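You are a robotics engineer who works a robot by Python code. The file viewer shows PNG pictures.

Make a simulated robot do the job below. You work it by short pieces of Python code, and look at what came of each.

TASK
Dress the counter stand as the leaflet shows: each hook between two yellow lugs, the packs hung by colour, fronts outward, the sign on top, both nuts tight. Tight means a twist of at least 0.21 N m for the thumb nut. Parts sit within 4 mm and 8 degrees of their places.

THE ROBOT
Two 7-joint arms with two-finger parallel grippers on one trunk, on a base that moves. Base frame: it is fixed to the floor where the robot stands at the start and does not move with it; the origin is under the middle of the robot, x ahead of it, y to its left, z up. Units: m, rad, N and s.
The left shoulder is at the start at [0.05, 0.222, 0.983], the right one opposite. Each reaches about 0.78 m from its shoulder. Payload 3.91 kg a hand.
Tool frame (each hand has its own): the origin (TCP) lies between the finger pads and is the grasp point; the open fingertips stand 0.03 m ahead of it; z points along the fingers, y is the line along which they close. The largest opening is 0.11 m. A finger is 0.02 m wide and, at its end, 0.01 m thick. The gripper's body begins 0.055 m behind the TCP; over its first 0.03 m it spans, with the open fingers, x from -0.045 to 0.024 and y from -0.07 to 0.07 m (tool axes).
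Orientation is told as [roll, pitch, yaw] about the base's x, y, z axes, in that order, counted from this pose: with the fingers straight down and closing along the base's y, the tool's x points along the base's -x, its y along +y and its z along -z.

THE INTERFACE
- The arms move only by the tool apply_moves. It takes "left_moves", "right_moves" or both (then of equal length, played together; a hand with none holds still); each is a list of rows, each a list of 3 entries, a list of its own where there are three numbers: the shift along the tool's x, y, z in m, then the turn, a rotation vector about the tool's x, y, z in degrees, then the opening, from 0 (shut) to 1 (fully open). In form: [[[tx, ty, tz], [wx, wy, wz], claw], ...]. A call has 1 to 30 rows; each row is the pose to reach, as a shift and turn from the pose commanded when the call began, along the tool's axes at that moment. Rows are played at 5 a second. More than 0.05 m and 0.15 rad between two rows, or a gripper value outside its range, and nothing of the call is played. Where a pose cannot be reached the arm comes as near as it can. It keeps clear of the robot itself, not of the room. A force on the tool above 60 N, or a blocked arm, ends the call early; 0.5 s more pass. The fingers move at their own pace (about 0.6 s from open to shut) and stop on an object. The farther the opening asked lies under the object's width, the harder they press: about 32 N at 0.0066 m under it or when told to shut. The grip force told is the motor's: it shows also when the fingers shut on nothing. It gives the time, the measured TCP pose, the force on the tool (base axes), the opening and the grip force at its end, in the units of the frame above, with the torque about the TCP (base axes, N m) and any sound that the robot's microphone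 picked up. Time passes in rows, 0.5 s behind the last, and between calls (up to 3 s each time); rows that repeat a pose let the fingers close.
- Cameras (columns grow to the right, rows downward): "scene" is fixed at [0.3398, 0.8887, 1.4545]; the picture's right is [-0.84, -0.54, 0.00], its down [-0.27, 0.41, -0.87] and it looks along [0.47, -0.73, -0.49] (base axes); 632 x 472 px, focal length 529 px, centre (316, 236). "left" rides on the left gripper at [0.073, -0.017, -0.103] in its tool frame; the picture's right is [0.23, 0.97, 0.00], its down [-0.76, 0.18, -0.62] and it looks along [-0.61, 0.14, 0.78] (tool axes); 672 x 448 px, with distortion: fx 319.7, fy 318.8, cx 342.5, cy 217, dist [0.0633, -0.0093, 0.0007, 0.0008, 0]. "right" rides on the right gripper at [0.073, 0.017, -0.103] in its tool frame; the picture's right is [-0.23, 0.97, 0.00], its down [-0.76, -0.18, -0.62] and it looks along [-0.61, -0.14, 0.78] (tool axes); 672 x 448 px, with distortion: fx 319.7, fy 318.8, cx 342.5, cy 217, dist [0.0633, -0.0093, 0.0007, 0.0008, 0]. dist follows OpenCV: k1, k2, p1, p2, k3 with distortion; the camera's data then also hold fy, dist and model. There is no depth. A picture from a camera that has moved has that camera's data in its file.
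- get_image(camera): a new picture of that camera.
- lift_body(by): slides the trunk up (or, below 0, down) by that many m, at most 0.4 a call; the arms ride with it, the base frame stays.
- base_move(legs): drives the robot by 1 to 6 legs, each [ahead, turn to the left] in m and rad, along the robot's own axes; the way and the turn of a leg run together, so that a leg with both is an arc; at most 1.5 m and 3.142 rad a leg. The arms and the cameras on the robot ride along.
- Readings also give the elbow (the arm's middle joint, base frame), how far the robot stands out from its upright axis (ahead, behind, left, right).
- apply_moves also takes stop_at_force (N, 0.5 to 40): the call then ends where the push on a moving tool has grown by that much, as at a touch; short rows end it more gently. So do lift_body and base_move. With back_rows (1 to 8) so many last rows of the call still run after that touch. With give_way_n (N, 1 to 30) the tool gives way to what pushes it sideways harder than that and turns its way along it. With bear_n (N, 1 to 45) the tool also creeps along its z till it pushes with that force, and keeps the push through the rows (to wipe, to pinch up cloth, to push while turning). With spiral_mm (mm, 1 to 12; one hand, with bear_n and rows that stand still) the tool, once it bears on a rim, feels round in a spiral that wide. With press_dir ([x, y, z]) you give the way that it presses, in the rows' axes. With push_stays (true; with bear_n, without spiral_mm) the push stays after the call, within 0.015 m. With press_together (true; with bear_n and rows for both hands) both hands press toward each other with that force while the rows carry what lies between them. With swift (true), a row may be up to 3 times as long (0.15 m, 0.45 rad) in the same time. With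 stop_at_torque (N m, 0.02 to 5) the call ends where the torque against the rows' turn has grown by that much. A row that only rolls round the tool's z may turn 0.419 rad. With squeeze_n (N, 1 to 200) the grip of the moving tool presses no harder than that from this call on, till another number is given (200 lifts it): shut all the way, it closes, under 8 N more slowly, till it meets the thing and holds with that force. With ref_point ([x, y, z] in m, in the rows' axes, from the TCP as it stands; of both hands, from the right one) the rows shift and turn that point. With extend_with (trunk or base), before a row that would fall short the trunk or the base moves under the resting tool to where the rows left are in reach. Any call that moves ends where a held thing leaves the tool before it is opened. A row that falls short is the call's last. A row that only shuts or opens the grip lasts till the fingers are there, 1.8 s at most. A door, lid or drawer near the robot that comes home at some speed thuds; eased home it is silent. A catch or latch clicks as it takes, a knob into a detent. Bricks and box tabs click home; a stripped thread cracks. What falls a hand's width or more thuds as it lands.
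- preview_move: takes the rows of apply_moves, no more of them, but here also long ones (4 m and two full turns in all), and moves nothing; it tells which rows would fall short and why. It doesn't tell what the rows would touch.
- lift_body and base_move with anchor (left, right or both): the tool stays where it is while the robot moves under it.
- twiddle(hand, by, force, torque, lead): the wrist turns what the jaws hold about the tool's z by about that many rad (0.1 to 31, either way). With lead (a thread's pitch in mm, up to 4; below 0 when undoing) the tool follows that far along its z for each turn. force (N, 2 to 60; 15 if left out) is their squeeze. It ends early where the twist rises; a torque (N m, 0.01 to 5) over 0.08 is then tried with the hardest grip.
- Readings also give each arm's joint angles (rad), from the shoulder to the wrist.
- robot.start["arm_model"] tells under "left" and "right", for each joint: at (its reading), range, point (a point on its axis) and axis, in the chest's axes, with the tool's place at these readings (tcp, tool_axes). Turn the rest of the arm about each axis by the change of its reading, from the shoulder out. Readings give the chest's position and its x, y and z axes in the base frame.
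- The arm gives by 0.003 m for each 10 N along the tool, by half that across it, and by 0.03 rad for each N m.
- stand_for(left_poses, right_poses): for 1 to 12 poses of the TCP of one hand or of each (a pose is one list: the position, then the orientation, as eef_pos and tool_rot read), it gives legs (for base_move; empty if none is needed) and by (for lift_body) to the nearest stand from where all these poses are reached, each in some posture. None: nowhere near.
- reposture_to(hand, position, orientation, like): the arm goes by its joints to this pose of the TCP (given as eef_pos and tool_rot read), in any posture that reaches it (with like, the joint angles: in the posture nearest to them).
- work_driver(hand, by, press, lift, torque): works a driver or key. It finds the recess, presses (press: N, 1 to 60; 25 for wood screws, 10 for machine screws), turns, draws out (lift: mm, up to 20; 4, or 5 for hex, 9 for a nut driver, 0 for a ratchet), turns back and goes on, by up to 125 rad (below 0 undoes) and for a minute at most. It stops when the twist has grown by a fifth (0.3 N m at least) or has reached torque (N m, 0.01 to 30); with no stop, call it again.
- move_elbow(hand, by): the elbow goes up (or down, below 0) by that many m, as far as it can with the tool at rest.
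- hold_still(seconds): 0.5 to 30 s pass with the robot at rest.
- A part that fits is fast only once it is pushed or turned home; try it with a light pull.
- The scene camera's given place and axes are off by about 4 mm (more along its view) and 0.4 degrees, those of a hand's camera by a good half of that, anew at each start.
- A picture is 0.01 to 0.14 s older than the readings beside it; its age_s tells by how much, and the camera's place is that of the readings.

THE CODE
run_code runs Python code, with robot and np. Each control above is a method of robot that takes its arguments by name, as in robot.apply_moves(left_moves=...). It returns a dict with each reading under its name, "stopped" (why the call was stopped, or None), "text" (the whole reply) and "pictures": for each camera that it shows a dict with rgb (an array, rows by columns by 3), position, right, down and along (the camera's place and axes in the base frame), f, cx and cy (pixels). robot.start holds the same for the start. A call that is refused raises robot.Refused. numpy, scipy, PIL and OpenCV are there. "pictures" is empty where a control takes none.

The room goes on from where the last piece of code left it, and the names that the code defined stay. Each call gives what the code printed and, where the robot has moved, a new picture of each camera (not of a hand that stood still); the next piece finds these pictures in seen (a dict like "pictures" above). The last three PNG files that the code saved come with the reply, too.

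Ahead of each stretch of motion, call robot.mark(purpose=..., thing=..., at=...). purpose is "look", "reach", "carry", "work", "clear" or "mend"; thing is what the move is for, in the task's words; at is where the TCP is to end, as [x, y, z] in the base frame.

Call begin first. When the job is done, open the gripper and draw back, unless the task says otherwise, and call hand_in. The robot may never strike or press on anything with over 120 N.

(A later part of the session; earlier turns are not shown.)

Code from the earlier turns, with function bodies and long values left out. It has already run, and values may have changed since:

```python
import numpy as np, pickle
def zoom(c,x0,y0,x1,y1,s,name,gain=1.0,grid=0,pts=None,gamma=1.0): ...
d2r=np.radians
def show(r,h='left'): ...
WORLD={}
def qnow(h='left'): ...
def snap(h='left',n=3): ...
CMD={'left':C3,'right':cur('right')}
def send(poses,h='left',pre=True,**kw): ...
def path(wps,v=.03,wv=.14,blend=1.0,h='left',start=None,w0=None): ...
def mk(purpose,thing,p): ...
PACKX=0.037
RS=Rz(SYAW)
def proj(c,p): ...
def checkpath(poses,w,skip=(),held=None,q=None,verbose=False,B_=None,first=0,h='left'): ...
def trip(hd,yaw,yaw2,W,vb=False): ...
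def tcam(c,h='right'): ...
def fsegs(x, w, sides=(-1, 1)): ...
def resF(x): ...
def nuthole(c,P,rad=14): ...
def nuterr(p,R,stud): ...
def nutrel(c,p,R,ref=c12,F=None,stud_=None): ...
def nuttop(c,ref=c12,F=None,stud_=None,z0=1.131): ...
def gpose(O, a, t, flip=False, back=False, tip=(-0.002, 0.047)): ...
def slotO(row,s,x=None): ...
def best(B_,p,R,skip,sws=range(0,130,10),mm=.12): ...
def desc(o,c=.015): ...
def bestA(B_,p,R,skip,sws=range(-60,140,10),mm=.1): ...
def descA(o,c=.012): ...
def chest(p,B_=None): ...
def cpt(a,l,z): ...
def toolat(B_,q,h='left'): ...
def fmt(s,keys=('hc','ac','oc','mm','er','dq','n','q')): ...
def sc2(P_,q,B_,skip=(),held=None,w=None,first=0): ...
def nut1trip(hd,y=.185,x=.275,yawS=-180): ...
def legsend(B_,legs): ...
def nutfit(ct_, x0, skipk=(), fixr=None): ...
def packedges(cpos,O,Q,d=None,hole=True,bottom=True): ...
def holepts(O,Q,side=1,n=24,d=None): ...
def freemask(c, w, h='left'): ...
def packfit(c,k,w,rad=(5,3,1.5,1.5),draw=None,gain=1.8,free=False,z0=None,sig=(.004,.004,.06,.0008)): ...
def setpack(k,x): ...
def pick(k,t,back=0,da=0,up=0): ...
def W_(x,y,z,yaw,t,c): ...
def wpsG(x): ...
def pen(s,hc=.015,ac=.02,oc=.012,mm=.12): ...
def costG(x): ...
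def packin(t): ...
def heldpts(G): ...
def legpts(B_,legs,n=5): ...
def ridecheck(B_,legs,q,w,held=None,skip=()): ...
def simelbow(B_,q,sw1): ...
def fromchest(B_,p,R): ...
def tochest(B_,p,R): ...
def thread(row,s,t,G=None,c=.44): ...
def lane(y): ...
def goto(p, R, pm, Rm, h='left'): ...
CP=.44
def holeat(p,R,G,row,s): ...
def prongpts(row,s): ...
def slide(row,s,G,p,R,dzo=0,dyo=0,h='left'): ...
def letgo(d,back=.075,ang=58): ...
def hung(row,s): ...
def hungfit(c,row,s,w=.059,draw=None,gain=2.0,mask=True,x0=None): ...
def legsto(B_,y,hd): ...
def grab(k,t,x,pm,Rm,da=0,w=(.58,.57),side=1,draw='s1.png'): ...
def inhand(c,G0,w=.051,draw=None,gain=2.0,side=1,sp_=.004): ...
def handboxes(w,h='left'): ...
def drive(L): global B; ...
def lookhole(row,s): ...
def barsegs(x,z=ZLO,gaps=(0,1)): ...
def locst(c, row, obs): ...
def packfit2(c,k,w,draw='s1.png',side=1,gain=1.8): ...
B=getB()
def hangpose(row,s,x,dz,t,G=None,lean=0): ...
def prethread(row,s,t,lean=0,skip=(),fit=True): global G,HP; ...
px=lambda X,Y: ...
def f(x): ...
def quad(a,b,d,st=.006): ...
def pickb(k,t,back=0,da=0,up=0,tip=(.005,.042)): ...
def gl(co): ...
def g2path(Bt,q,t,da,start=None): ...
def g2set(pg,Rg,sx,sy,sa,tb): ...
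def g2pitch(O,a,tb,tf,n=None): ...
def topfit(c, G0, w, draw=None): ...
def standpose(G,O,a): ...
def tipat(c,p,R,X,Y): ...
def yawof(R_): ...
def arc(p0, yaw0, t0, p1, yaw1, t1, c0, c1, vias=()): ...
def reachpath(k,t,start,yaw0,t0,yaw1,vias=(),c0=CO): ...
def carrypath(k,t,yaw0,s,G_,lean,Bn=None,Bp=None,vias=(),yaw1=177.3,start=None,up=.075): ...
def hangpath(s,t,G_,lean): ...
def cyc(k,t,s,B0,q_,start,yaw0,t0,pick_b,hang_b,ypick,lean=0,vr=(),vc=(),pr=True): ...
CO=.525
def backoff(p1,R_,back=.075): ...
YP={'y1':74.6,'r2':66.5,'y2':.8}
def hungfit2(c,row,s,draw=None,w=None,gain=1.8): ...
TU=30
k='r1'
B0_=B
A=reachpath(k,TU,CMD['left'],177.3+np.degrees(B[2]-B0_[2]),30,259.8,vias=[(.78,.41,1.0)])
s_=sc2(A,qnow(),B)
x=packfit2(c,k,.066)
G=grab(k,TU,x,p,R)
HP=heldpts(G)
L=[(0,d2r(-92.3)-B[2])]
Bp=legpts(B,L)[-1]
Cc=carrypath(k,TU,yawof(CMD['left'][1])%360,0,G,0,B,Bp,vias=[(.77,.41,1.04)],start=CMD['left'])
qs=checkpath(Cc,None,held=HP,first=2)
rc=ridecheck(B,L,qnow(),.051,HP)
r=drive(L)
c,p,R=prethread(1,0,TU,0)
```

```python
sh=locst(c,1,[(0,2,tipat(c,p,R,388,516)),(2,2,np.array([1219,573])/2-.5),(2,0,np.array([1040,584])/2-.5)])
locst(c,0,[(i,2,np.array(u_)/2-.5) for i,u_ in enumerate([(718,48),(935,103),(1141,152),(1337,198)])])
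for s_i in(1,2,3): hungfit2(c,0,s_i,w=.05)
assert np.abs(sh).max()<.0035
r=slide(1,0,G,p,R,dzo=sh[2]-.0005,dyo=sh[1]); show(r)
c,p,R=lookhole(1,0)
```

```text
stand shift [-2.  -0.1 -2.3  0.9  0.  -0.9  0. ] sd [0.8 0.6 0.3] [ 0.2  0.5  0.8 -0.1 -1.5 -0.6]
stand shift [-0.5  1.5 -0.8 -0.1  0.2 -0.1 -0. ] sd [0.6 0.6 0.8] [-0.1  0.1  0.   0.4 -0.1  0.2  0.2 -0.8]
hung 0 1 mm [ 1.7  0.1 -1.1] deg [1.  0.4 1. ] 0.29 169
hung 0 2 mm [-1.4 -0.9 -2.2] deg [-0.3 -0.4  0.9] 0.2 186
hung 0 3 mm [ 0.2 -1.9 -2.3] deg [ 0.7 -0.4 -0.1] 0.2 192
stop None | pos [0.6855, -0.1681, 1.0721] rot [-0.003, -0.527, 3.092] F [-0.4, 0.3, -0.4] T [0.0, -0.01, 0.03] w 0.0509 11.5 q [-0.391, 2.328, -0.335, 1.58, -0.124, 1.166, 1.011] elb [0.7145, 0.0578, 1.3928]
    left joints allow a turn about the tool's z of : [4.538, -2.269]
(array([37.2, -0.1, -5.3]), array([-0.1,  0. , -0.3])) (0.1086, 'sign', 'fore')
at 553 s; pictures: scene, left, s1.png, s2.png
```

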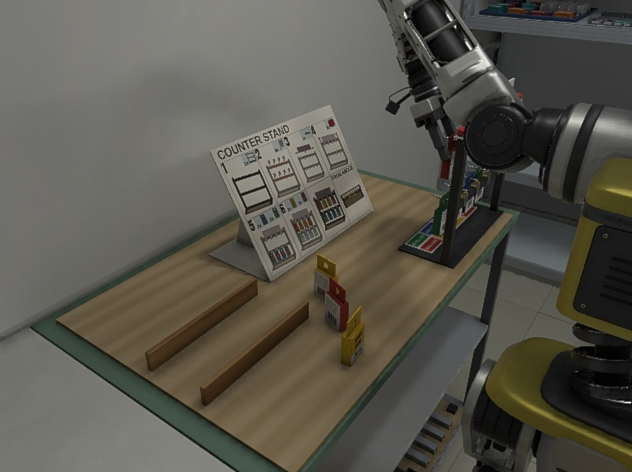

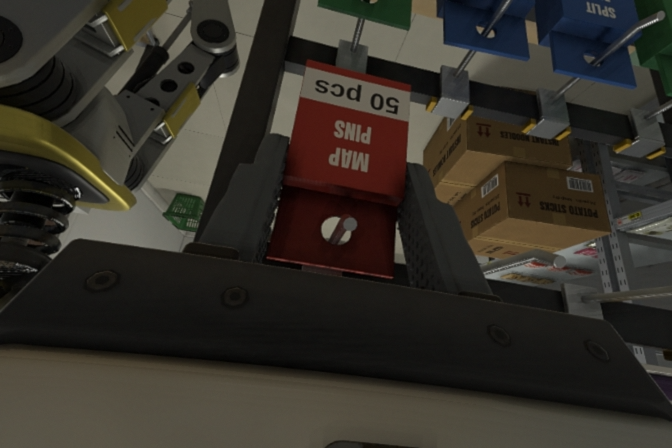

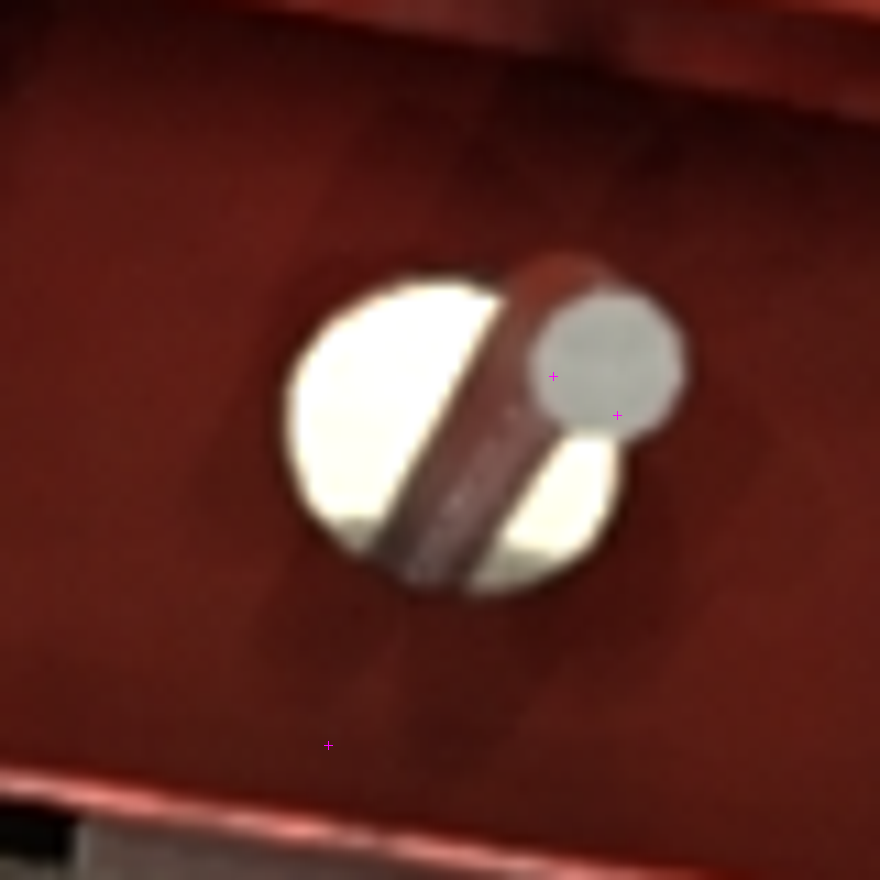

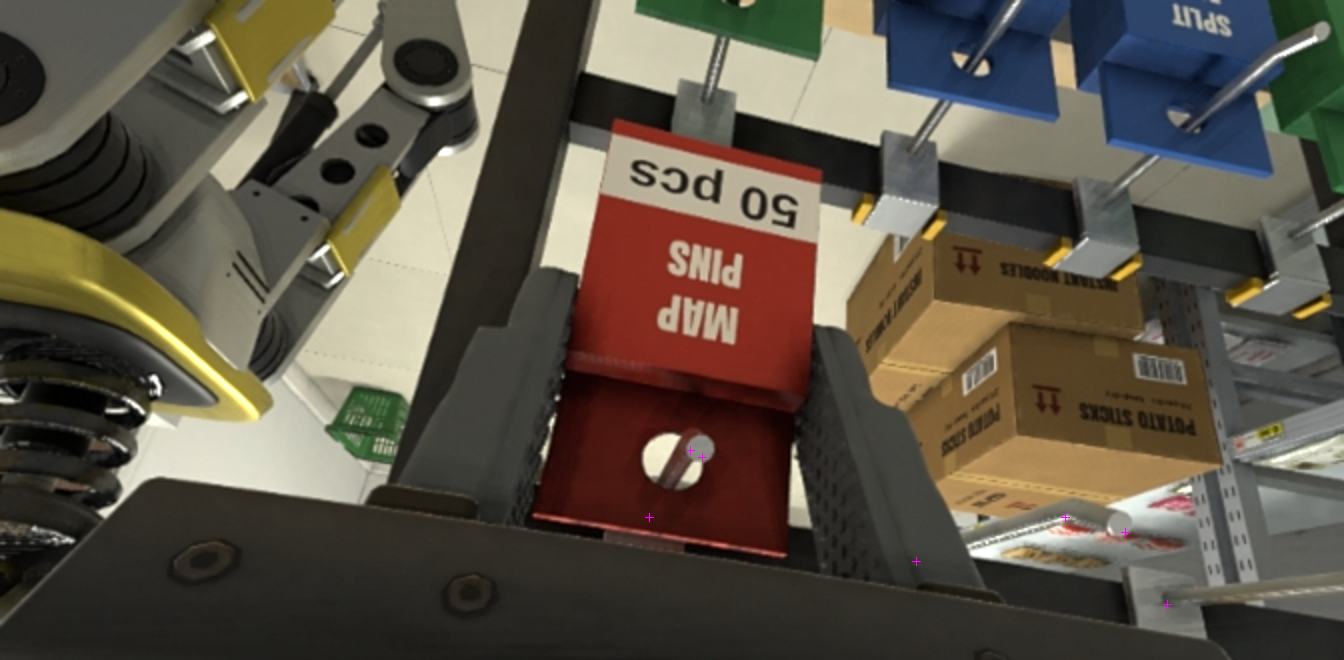

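```python
def release(row,s,c,p,R,sh,thing,k,back=.075):
    e,_=holeat(p,R,G,row,s); e=e/1000-sh
    d=np.array([np.clip(PACKX-.0005-e[0],-.002,.002),np.clip(-e[1],-.001,.001),np.clip(-.0042-e[2],-.002,0)]); print('rel hole',np.round(e*1000,1),'step',np.round(d*1000,1))
    p0,R_=CMD['left']; p1=p0+RS@d; P_=[(p1,R_,CP),(p1,R_,CO)]+backoff(p1,R_,back)
    checkpath(P_,None,skip=('P'+k,)); mk('clear',thing,P_[-1][0]); r=send(P_); show(r); WORLD['P'+k]=hung(row,s)
    c,p,R=snap('left',6); hungfit2(c,row,s,draw='s1.png'); zoom(c,0,0,672,448,2,'s2.png',gain=1.8,pts=proj(c,np.vstack([prongpts(row,i) for i in range(4)])))
    return c,p,R
sh=locst(c,1,[(0,2,tipat(c,p,R,607,368)),(1,2,np.array([1120,524])/2-.5),(2,0,np.array([1168,600])/2-.5)])
assert np.abs(sh).max()<.003
c,p,R=release(1,0,c,p,R,sh,'red pack','r1')
```

```text
stand shift [ 0.6  0.7 -1.1 -0.1  0.6 -0.5  0. ] sd [0.8 0.7 0.3] [-0.   0.1  0.2  0.  -0.2 -0.2]
rel hole [36.6 -0.8 -4.2] step [-0.1  0.8 -0. ]
rows 6 hand (0.0202, 'frame', 'tip-', 1) arm (0.111, 'sign', 'fore', 0) held (9,) margin 0.23 short 0.000 end sw 30 [-0.49  2.24 -0.33  1.26 -0.15  1.39  0.91]
stop None | pos [0.7616, -0.1703, 1.0821] rot [-0.001, -0.528, 3.093] F [0.4, 0.8, 0.2] T [0.04, -0.03, 0.0] w 0.0577 0.0 q [-0.473, 2.234, -0.328, 1.271, -0.159, 1.386, 0.909] elb [0.7294, 0.0546, 1.3675]
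    left joints allow a turn about the tool's z of : [4.363, -2.443]
hung 1 0 mm [0.7 1.8 0.4] deg [ 0.2 -0.5 -0. ] 0.17 224
at 555 s; pictures: scene, left, s1.png, s2.png
```

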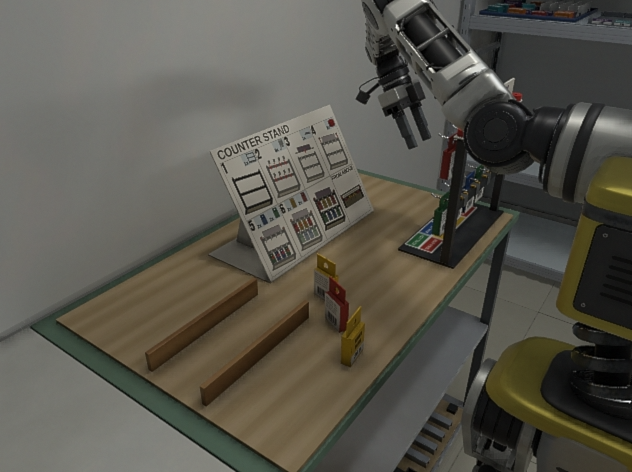

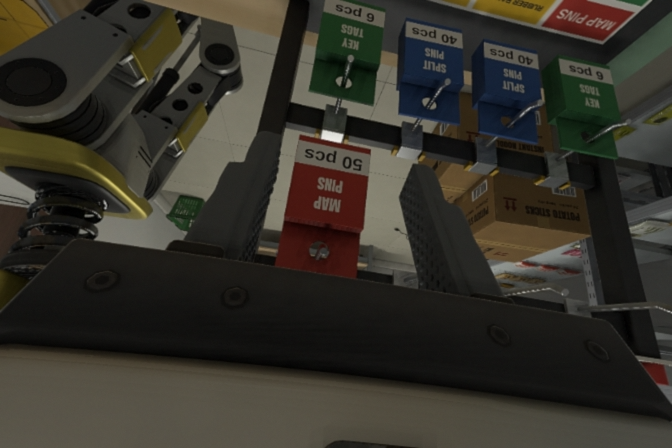

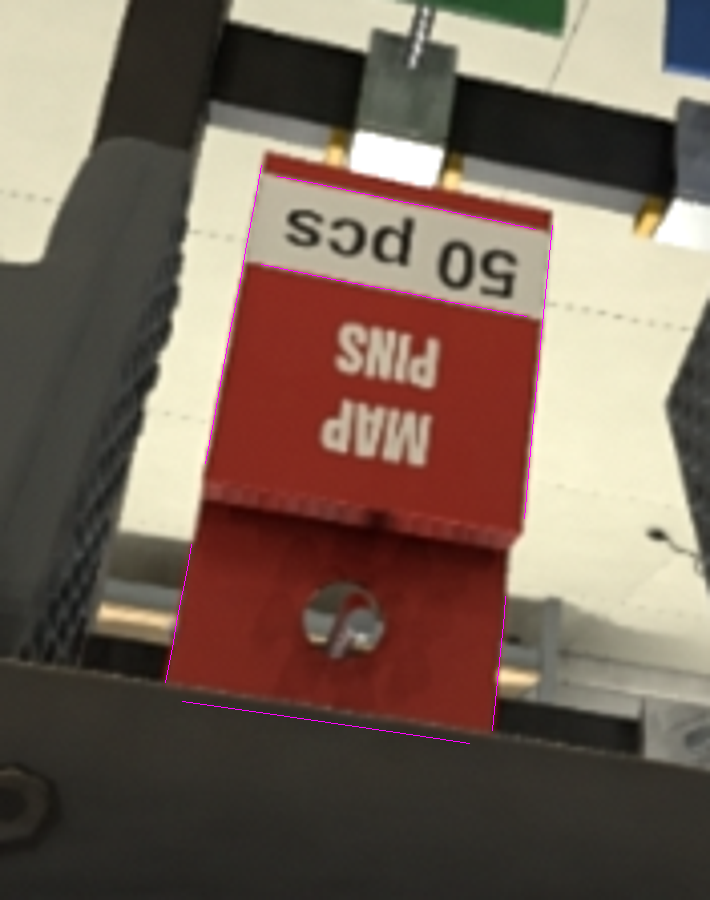

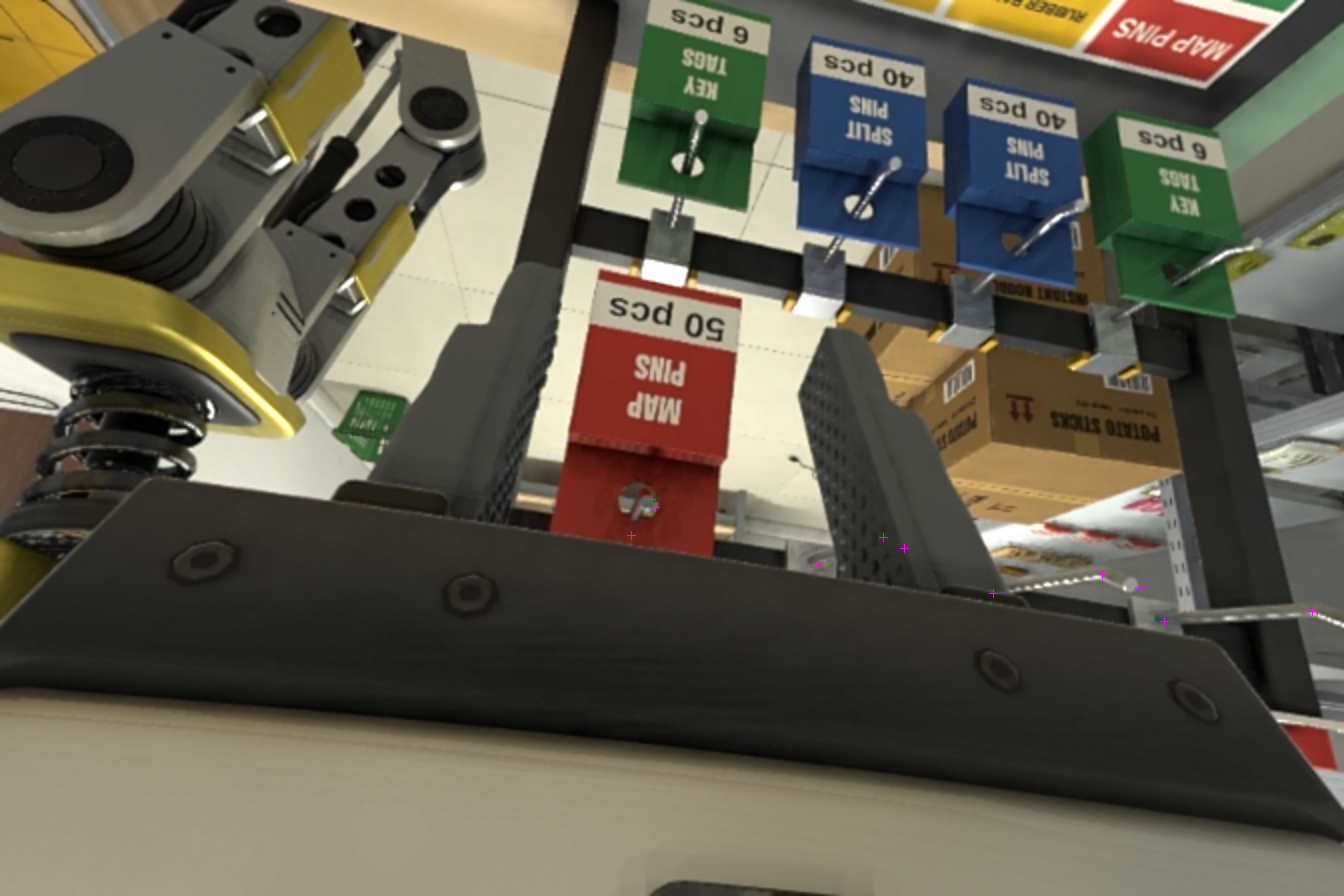

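```python
k='y1'; TU=28
A=reachpath(k,TU,CMD['left'],177.3,30,YP[k],vias=[(.79,-.03,1.04)])
qs=checkpath(A,None); s_=sc2(A,qnow(),B); print(fmt(s_)); assert s_['hc']>.012 and s_['ac']>.04 and s_['er']<.002
mk('reach','yellow pack',pick(k,TU)[0])
r=send(A); show(r)
c,p,R=snap('left',6); x=packfit2(c,k,.066)
```

```text
rows 14 hand (0.0188, 'Py1', 'tip+', 13) arm (0.0998, 'nutL', 'fore', 11) held (9,) margin 0.28 short 0.000 end sw 19 [-0.16  2.2  -0.99  2.11 -1.38  0.81 -0.11]
{'hc': 0.019, 'ac': 0.1, 'oc': 9, 'mm': 0.278, 'er': 0.0, 'dq': 0.117, 'n': 14, 'q': [-0.161, 2.204, -0.991, 2.113, -1.377, 0.81, -0.111]}
stop None | pos [0.7833, 0.1033, 0.9331] rot [0.007, -0.489, 1.298] F [0.3, -0.4, 0.9] T [0.02, 0.03, -0.02] w 0.0663 0.1 q [-0.164, 2.197, -0.993, 2.117, -1.386, 0.806, -0.105] elb [0.7451, 0.1168, 1.3721]
    left joints allow a turn about the tool's z of : [2.793, -3.84]
y1 [-1.9  0.6  9.  -0. ] {'n': 239, 'rms': 0.33, 'per': [(0, 49, -0.03), (1, 23, 0.3), (2, 47, -0.21), (3, 22, 0.03), (4, 45, -0.03), (5, 24, -0.55), (6, 29, 0.56)]}
at 558 s; pictures: scene, left, s1.png
```

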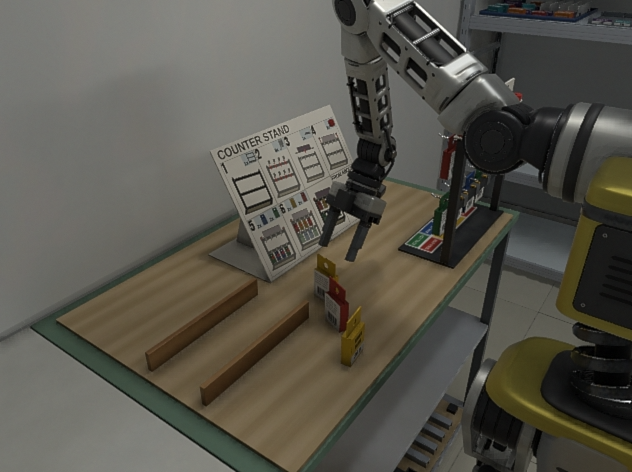

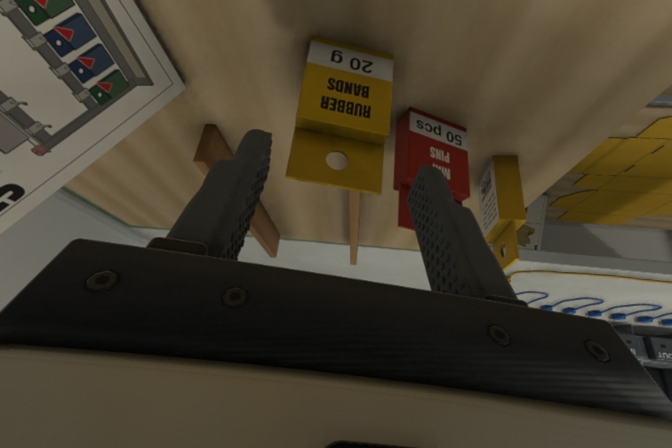

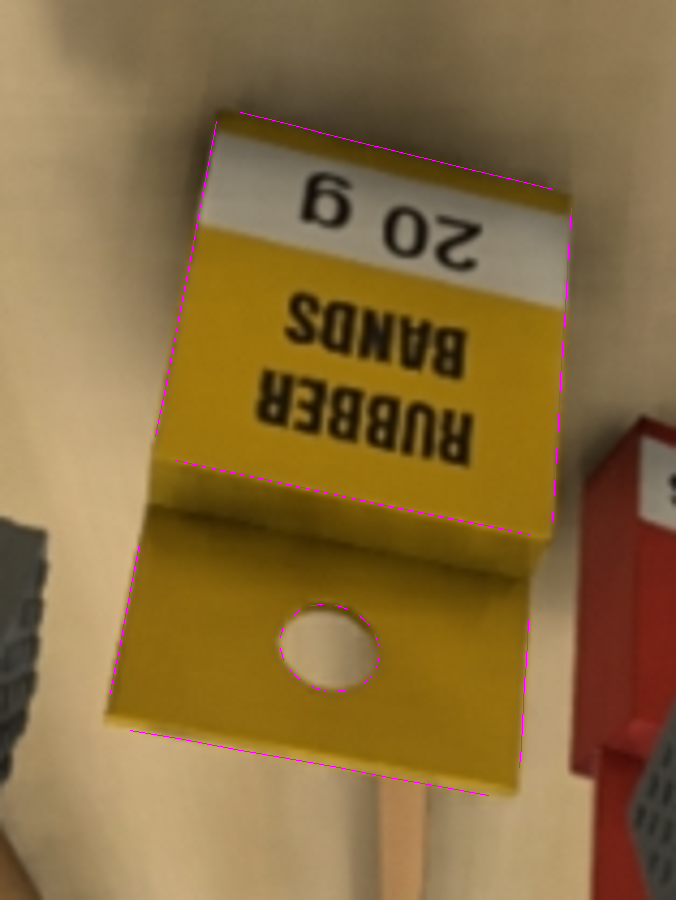

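```python
for k2 in('r2','y2'):
    try: packfit2(c,k2,.066,draw=None)
    except Exception as e: print(e)
G=grab(k,TU,x,p,R); HP=heldpts(G)
Cc=carrypath(k,TU,yawof(CMD['left'][1])%360,1,G,0,vias=[(.795,-.03,1.06)],start=CMD['left'])
qs=checkpath(Cc,None,held=HP,first=1); checkpath(hangpath(1,TU,G,0),None,q=qs[-1]);
```

```text
r2 [ -1.4   0.8 -46.6  -0.7] {'n': 178, 'rms': 0.21, 'per': [(0, 25, 0.09), (1, 22, -0.03), (2, 40, 0.02), (4, 35, -0.05), (5, 2, 0.4), (6, 5, 0.06), (7, 40, -0.01), (8, 9, -0.35)]}
y2 [  0.5  -1.9 -17.1  -0.3] {'n': 116, 'rms': 0.22, 'per': [(0, 38, -0.08), (1, 20, 0.24), (2, 7, 0.16), (4, 8, 0.33), (6, 4, -0.16), (7, 37, -0.03), (8, 2, -0.26)]}
rows 4 hand (0.0233, 'Pr2', 'tip+', 3) arm (0.1195, 'sign', 'fore', 0) held (9,) margin 0.40 short 0.000 end sw 15 [-0.25  2.06 -1.03  2.04 -1.54  0.72 -0.  ]
stop None | pos [0.7924, 0.1291, 0.8827] rot [-0.006, -0.484, 1.318] F [0.1, 0.0, 0.0] T [0.01, -0.04, -0.03] w 0.0513 12.0 q [-0.25, 2.051, -1.037, 2.046, -1.553, 0.712, 0.017] elb [0.7678, 0.1131, 1.3326]
    left joints allow a turn about the tool's z of : [2.967, -2.967]
in hand [-1.7 -0.4 -0.5 -9.8 -1.8 -2.9 -0.2 -0.2 -0.2] 0.21 322
rows 16 hand (0.0331, 'Pr2', 'tip+', 1) arm (0.124, 'nutL', 'fore', 4) held (0.0348, 'Pr2', 1) margin 0.24 short 0.000 end sw 23 [-0.9   2.32 -0.09  0.82 -0.02  1.56  0.9 ]
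rows 6 hand (0.0068, 'Pr1', 'fin-', 5) arm (0.1035, 'sign', 'fore', 5) held (9,) margin 0.15 short 0.000 end sw 25 [-0.69  2.42 -0.14  1.29 -0.03  1.26  1.04]
at 560 s; pictures: scene, left, s1.png
```

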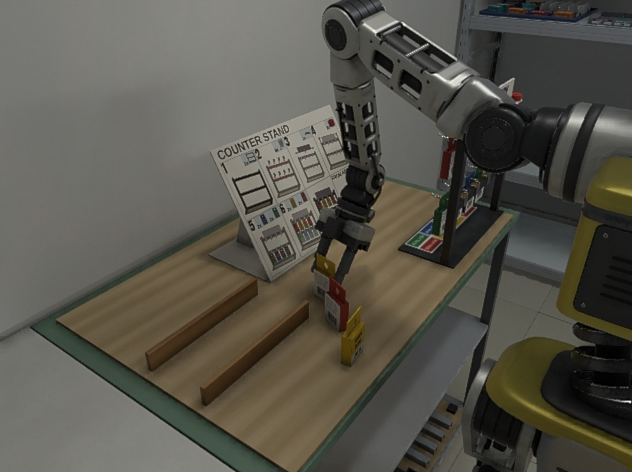

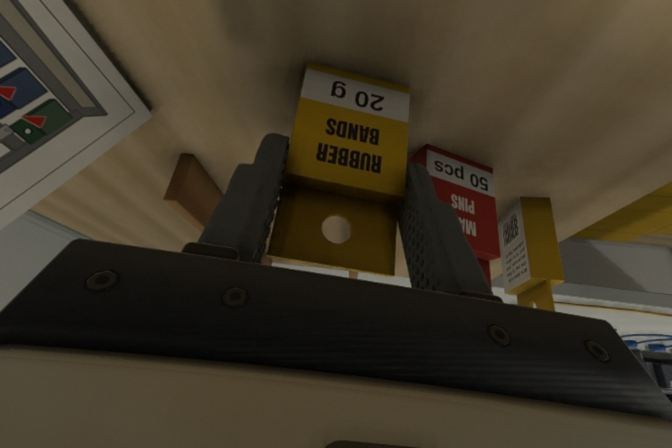

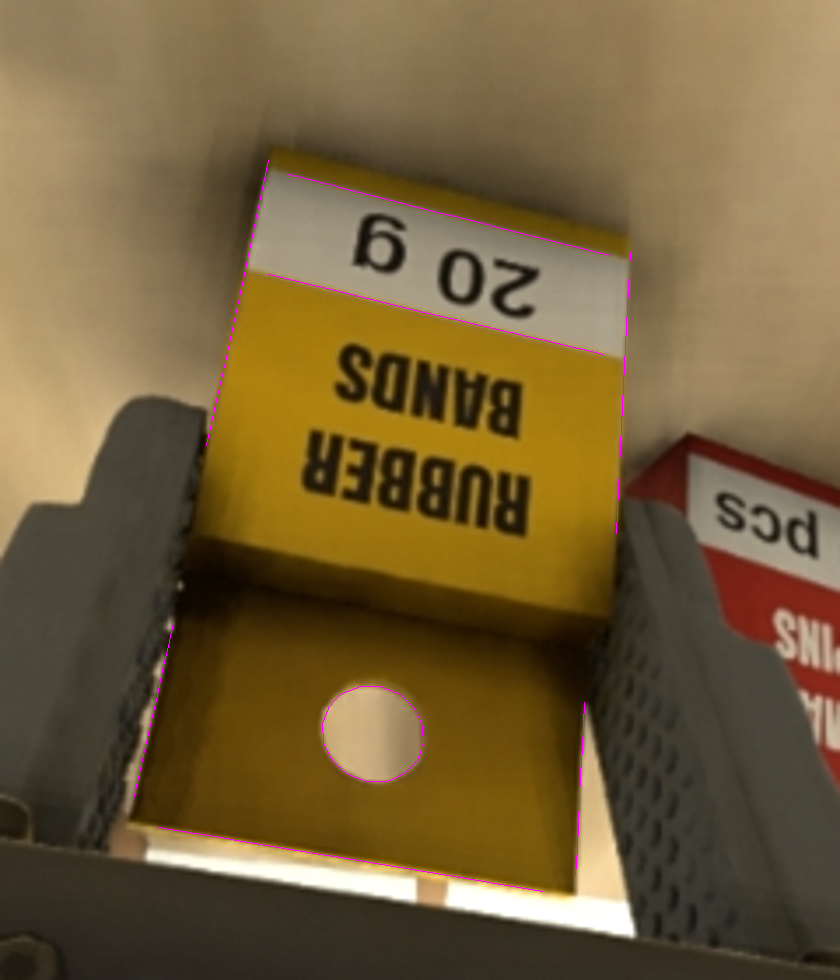

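```python
setpack('r2',[-.0014,.0008,-.0466]); setpack('y2',[.0005,-.0019,-.0171])
def carryall(k,t,s,vias,yaw0,up=.075):
    pg,Rg=CMD['left']; pM,RM=hangpose(1,s,.125,.006,t,G,0); pl=pg+[0,0,up]
    W_s=arc(pl,yaw0,t,pM,177.3,t,CP,CP,vias); W_s[-1]=(pM,RM,CP); pt,Rt=hangpose(1,s,.088,.004,t,G,0); pt=pt+[.001,0,.001]
    return path([(pl,Rg,CP)]+W_s+[(pt+RS@[.012,0,0],Rt,CP),(pt,Rt,CP)],v=[.025]+[.035]*len(W_s)+[.025,.012],wv=.148)
Cc=carryall(k,TU,1,[(.795,-.03,1.06)],yawof(CMD['left'][1])%360)
checkpath(Cc,None,held=HP,first=1); s_=sc2(Cc,qnow(),B,held=HP,first=1); assert s_['hc']>.015 and s_['ac']>.04 and s_['oc']>.01 and s_['er']<.002
mk('carry','yellow pack',hangpose(1,1,PACKX,-.003,TU,G,0)[0])
r=send(Cc); show(r)
c,p,R=snap('left',6); G=inhand(c,G); HP=heldpts(G); c,p,R=lookhole(1,1)
```

```text
rows 18 hand (0.0298, 'Ha1', 'tip-', 17) arm (0.124, 'nutL', 'fore', 4) held (0.0138, 'Ha1', 17) margin 0.20 short 0.000 end sw 24 [-0.77  2.36 -0.13  1.06 -0.04  1.41  0.97]
stop None | pos [0.731, -0.2398, 1.0796] rot [-0.013, -0.491, 3.103] F [-0.4, 0.4, 0.1] T [-0.01, 0.01, 0.02] w 0.0513 12.2 q [-0.756, 2.365, -0.138, 1.086, -0.037, 1.403, 0.969] elb [0.701, -0.0036, 1.3525]
    left joints allow a turn about the tool's z of : [4.363, -2.269]
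in hand [ 0.5  0.2  0.4  1.7 -1.6 -0.7 -0.2 -0.5  0.3] 0.25 317
(array([87. ,  2.9,  3.6]), array([ 0.2, -0. , -0.1])) (0.1298, 'sign', 'fore')
at 564 s; pictures: scene, left, s1.png, s2.png
```

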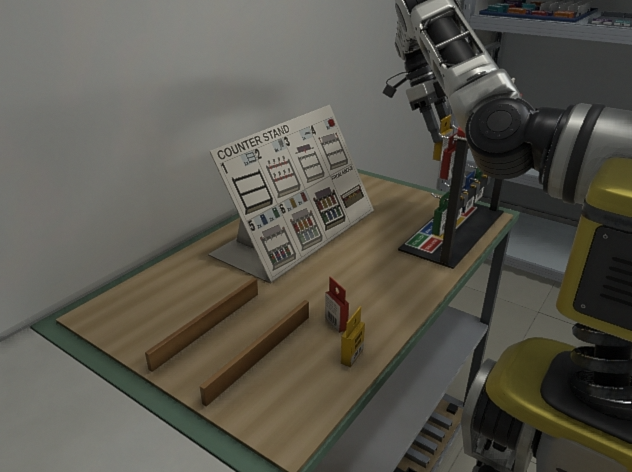

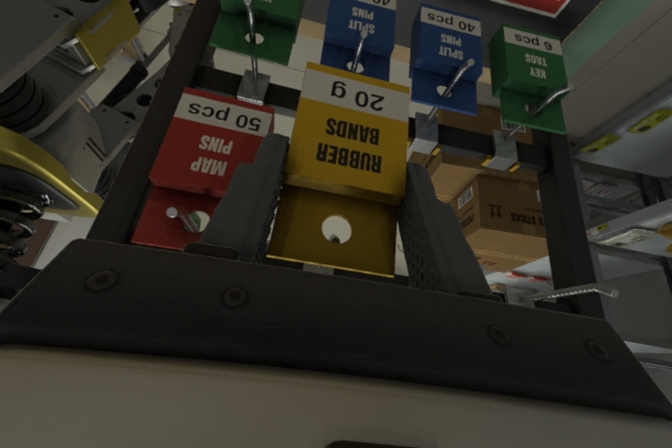

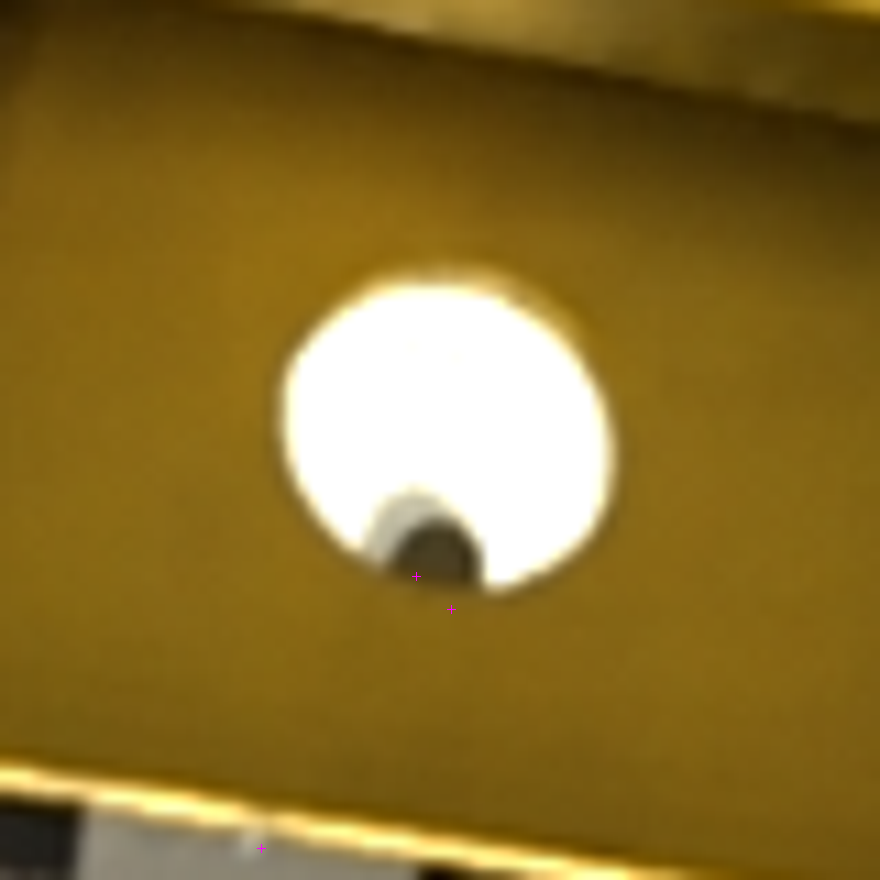

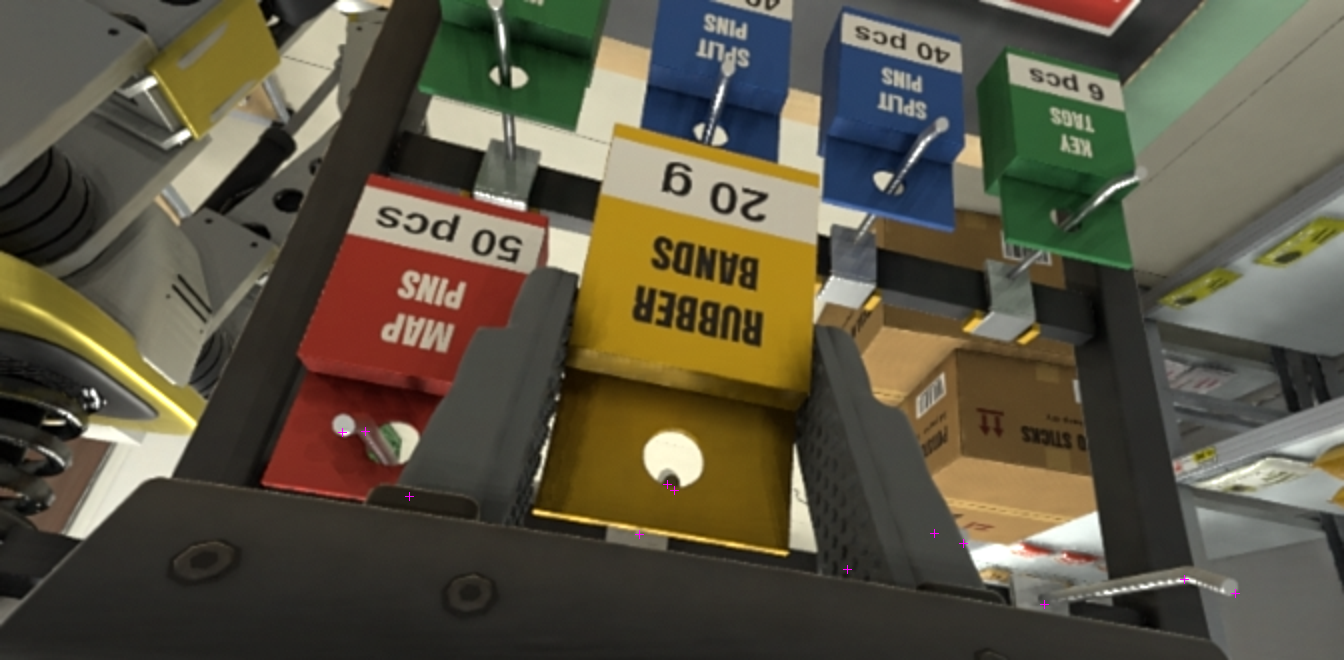

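```python
sh=locst(c,1,[(1,2,tipat(c,p,R,437,563)),(0,2,np.array([343,425])/2-.5),(3,2,np.array([1229,586])/2-.5)])
assert np.abs(sh).max()<.0035
r=slide(1,1,G,p,R,dzo=sh[2]-.0007,dyo=sh[1]); show(r)
c,p,R=lookhole(1,1)
```

```text
stand shift [-0.5  0.6 -1.9 -0.1  0.1  0.  -0. ] sd [0.6 0.4 0.2] [-0.   0.3 -0.  -0.1  0.  -0.2]
stop None | pos [0.6827, -0.24, 1.0718] rot [-0.013, -0.49, 3.1] F [-0.1, 0.7, -0.3] T [-0.04, 0.01, -0.02] w 0.0513 11.4 q [-0.691, 2.342, -0.028, 1.283, -0.155, 1.262, 1.119] elb [0.7021, 0.0056, 1.3628]
    left joints allow a turn about the tool's z of : [4.538, -2.094]
(array([38.2, -0. , -4.9]), array([ 0.2, -0.1, -0.3])) (0.1036, 'sign', 'fore')
at 566 s; pictures: scene, left, s1.png, s2.png
```

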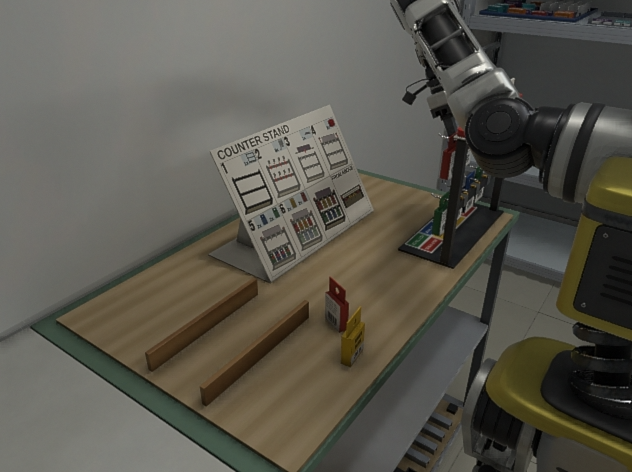

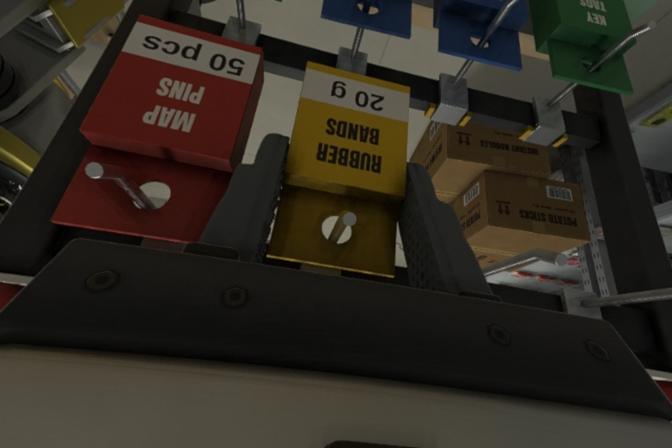

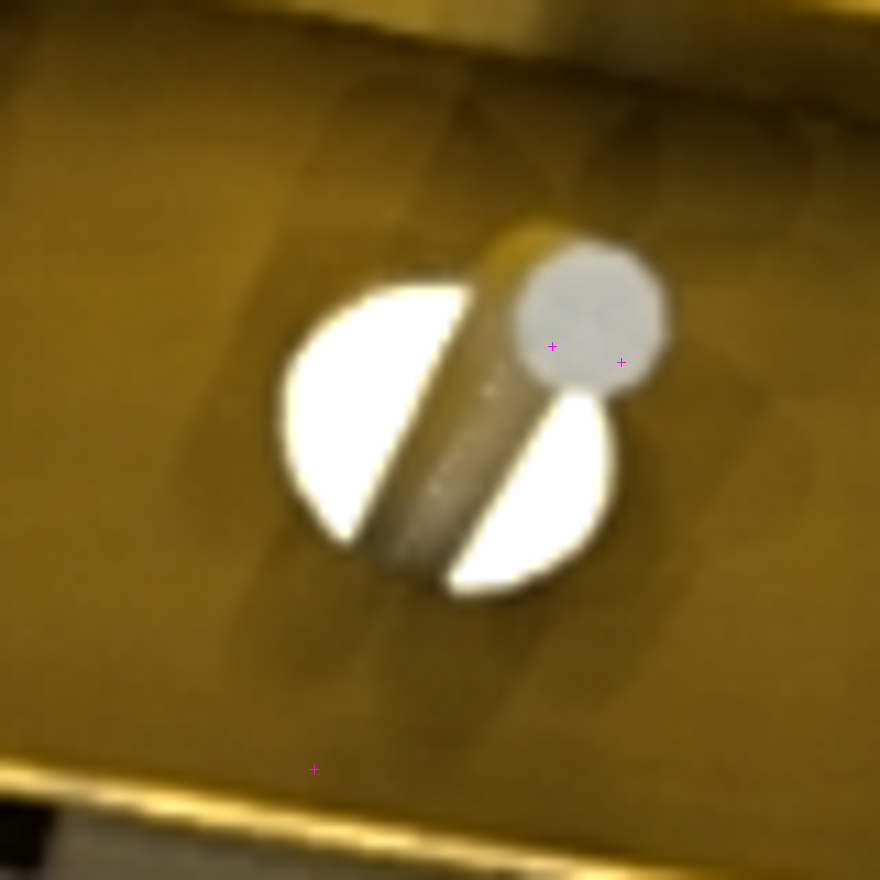

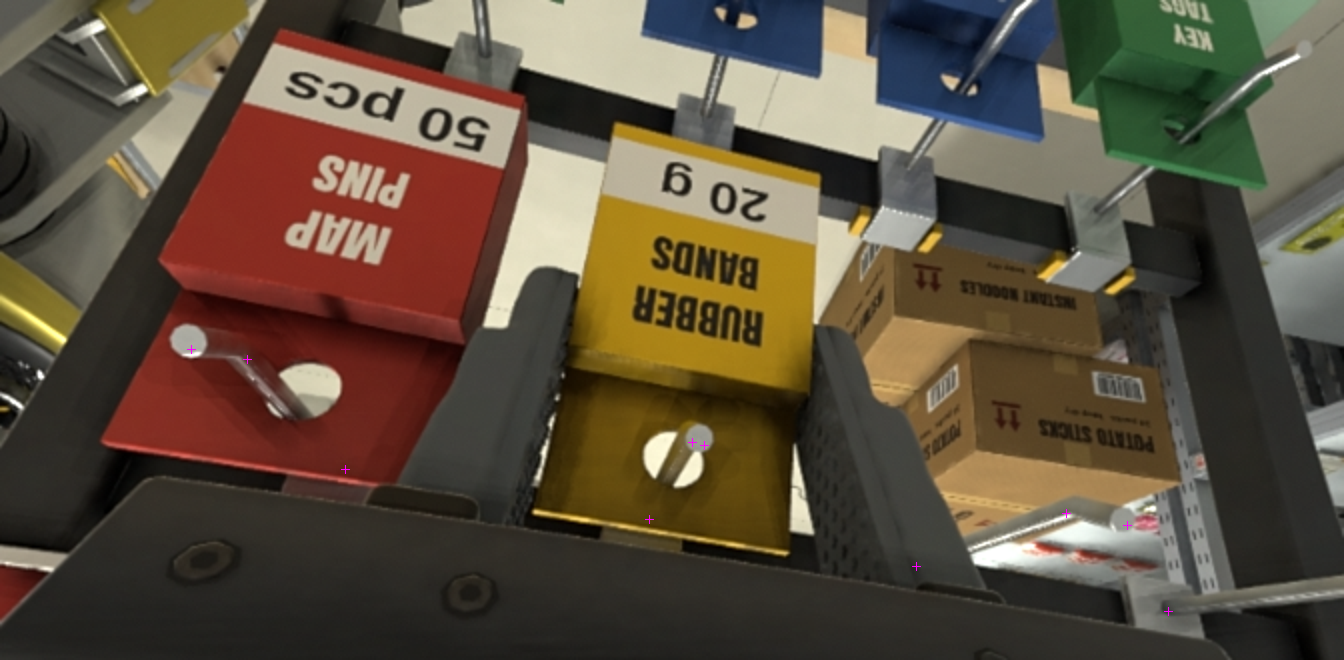

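```python
sh=locst(c,1,[(1,2,tipat(c,p,R,592,320)),(0,2,np.array([189,341])/2-.5),(2,2,np.array([1122,519])/2-.5)])
assert np.abs(sh).max()<.003
c,p,R=release(1,1,c,p,R,sh,'yellow pack','y1',back=.07)
hungfit2(c,1,0);
```

```text
stand shift [ 0.   0.8 -1.1 -0.1  0.1 -0.1  0. ] sd [0.5 0.4 0.3] [ 0.  -0.  -0.1  0.3  0.  -0.3]
rel hole [38.2 -0.8 -3.8] step [-1.7  0.8 -0.4]
rows 6 hand (0.0043, 'Pr1', 'fin-', 1) arm (0.1039, 'sign', 'fore', 0) held (9,) margin 0.22 short 0.000 end sw 31 [-0.83  2.29  0.    0.96 -0.15  1.48  1.  ]
stop None | pos [0.7492, -0.2439, 1.0793] rot [-0.013, -0.493, 3.102] F [0.1, 0.4, -0.3] T [0.02, 0.02, 0.01] w 0.0581 0.1 q [-0.824, 2.285, 0.003, 0.972, -0.154, 1.47, 1.0] elb [0.7182, -0.0035, 1.331]
    left joints allow a turn about the tool's z of : [4.189, -2.269]
hung 1 1 mm [ 0.6 -0.5  0.1] deg [ 0.7 -0.3  0.8] 0.15 227
hung 1 0 mm [-0.4  0.6 -0.8] deg [ 0.1 -0.7 -0.2] 0.1 160
at 568 s; pictures: scene, left, s1.png, s2.png
```

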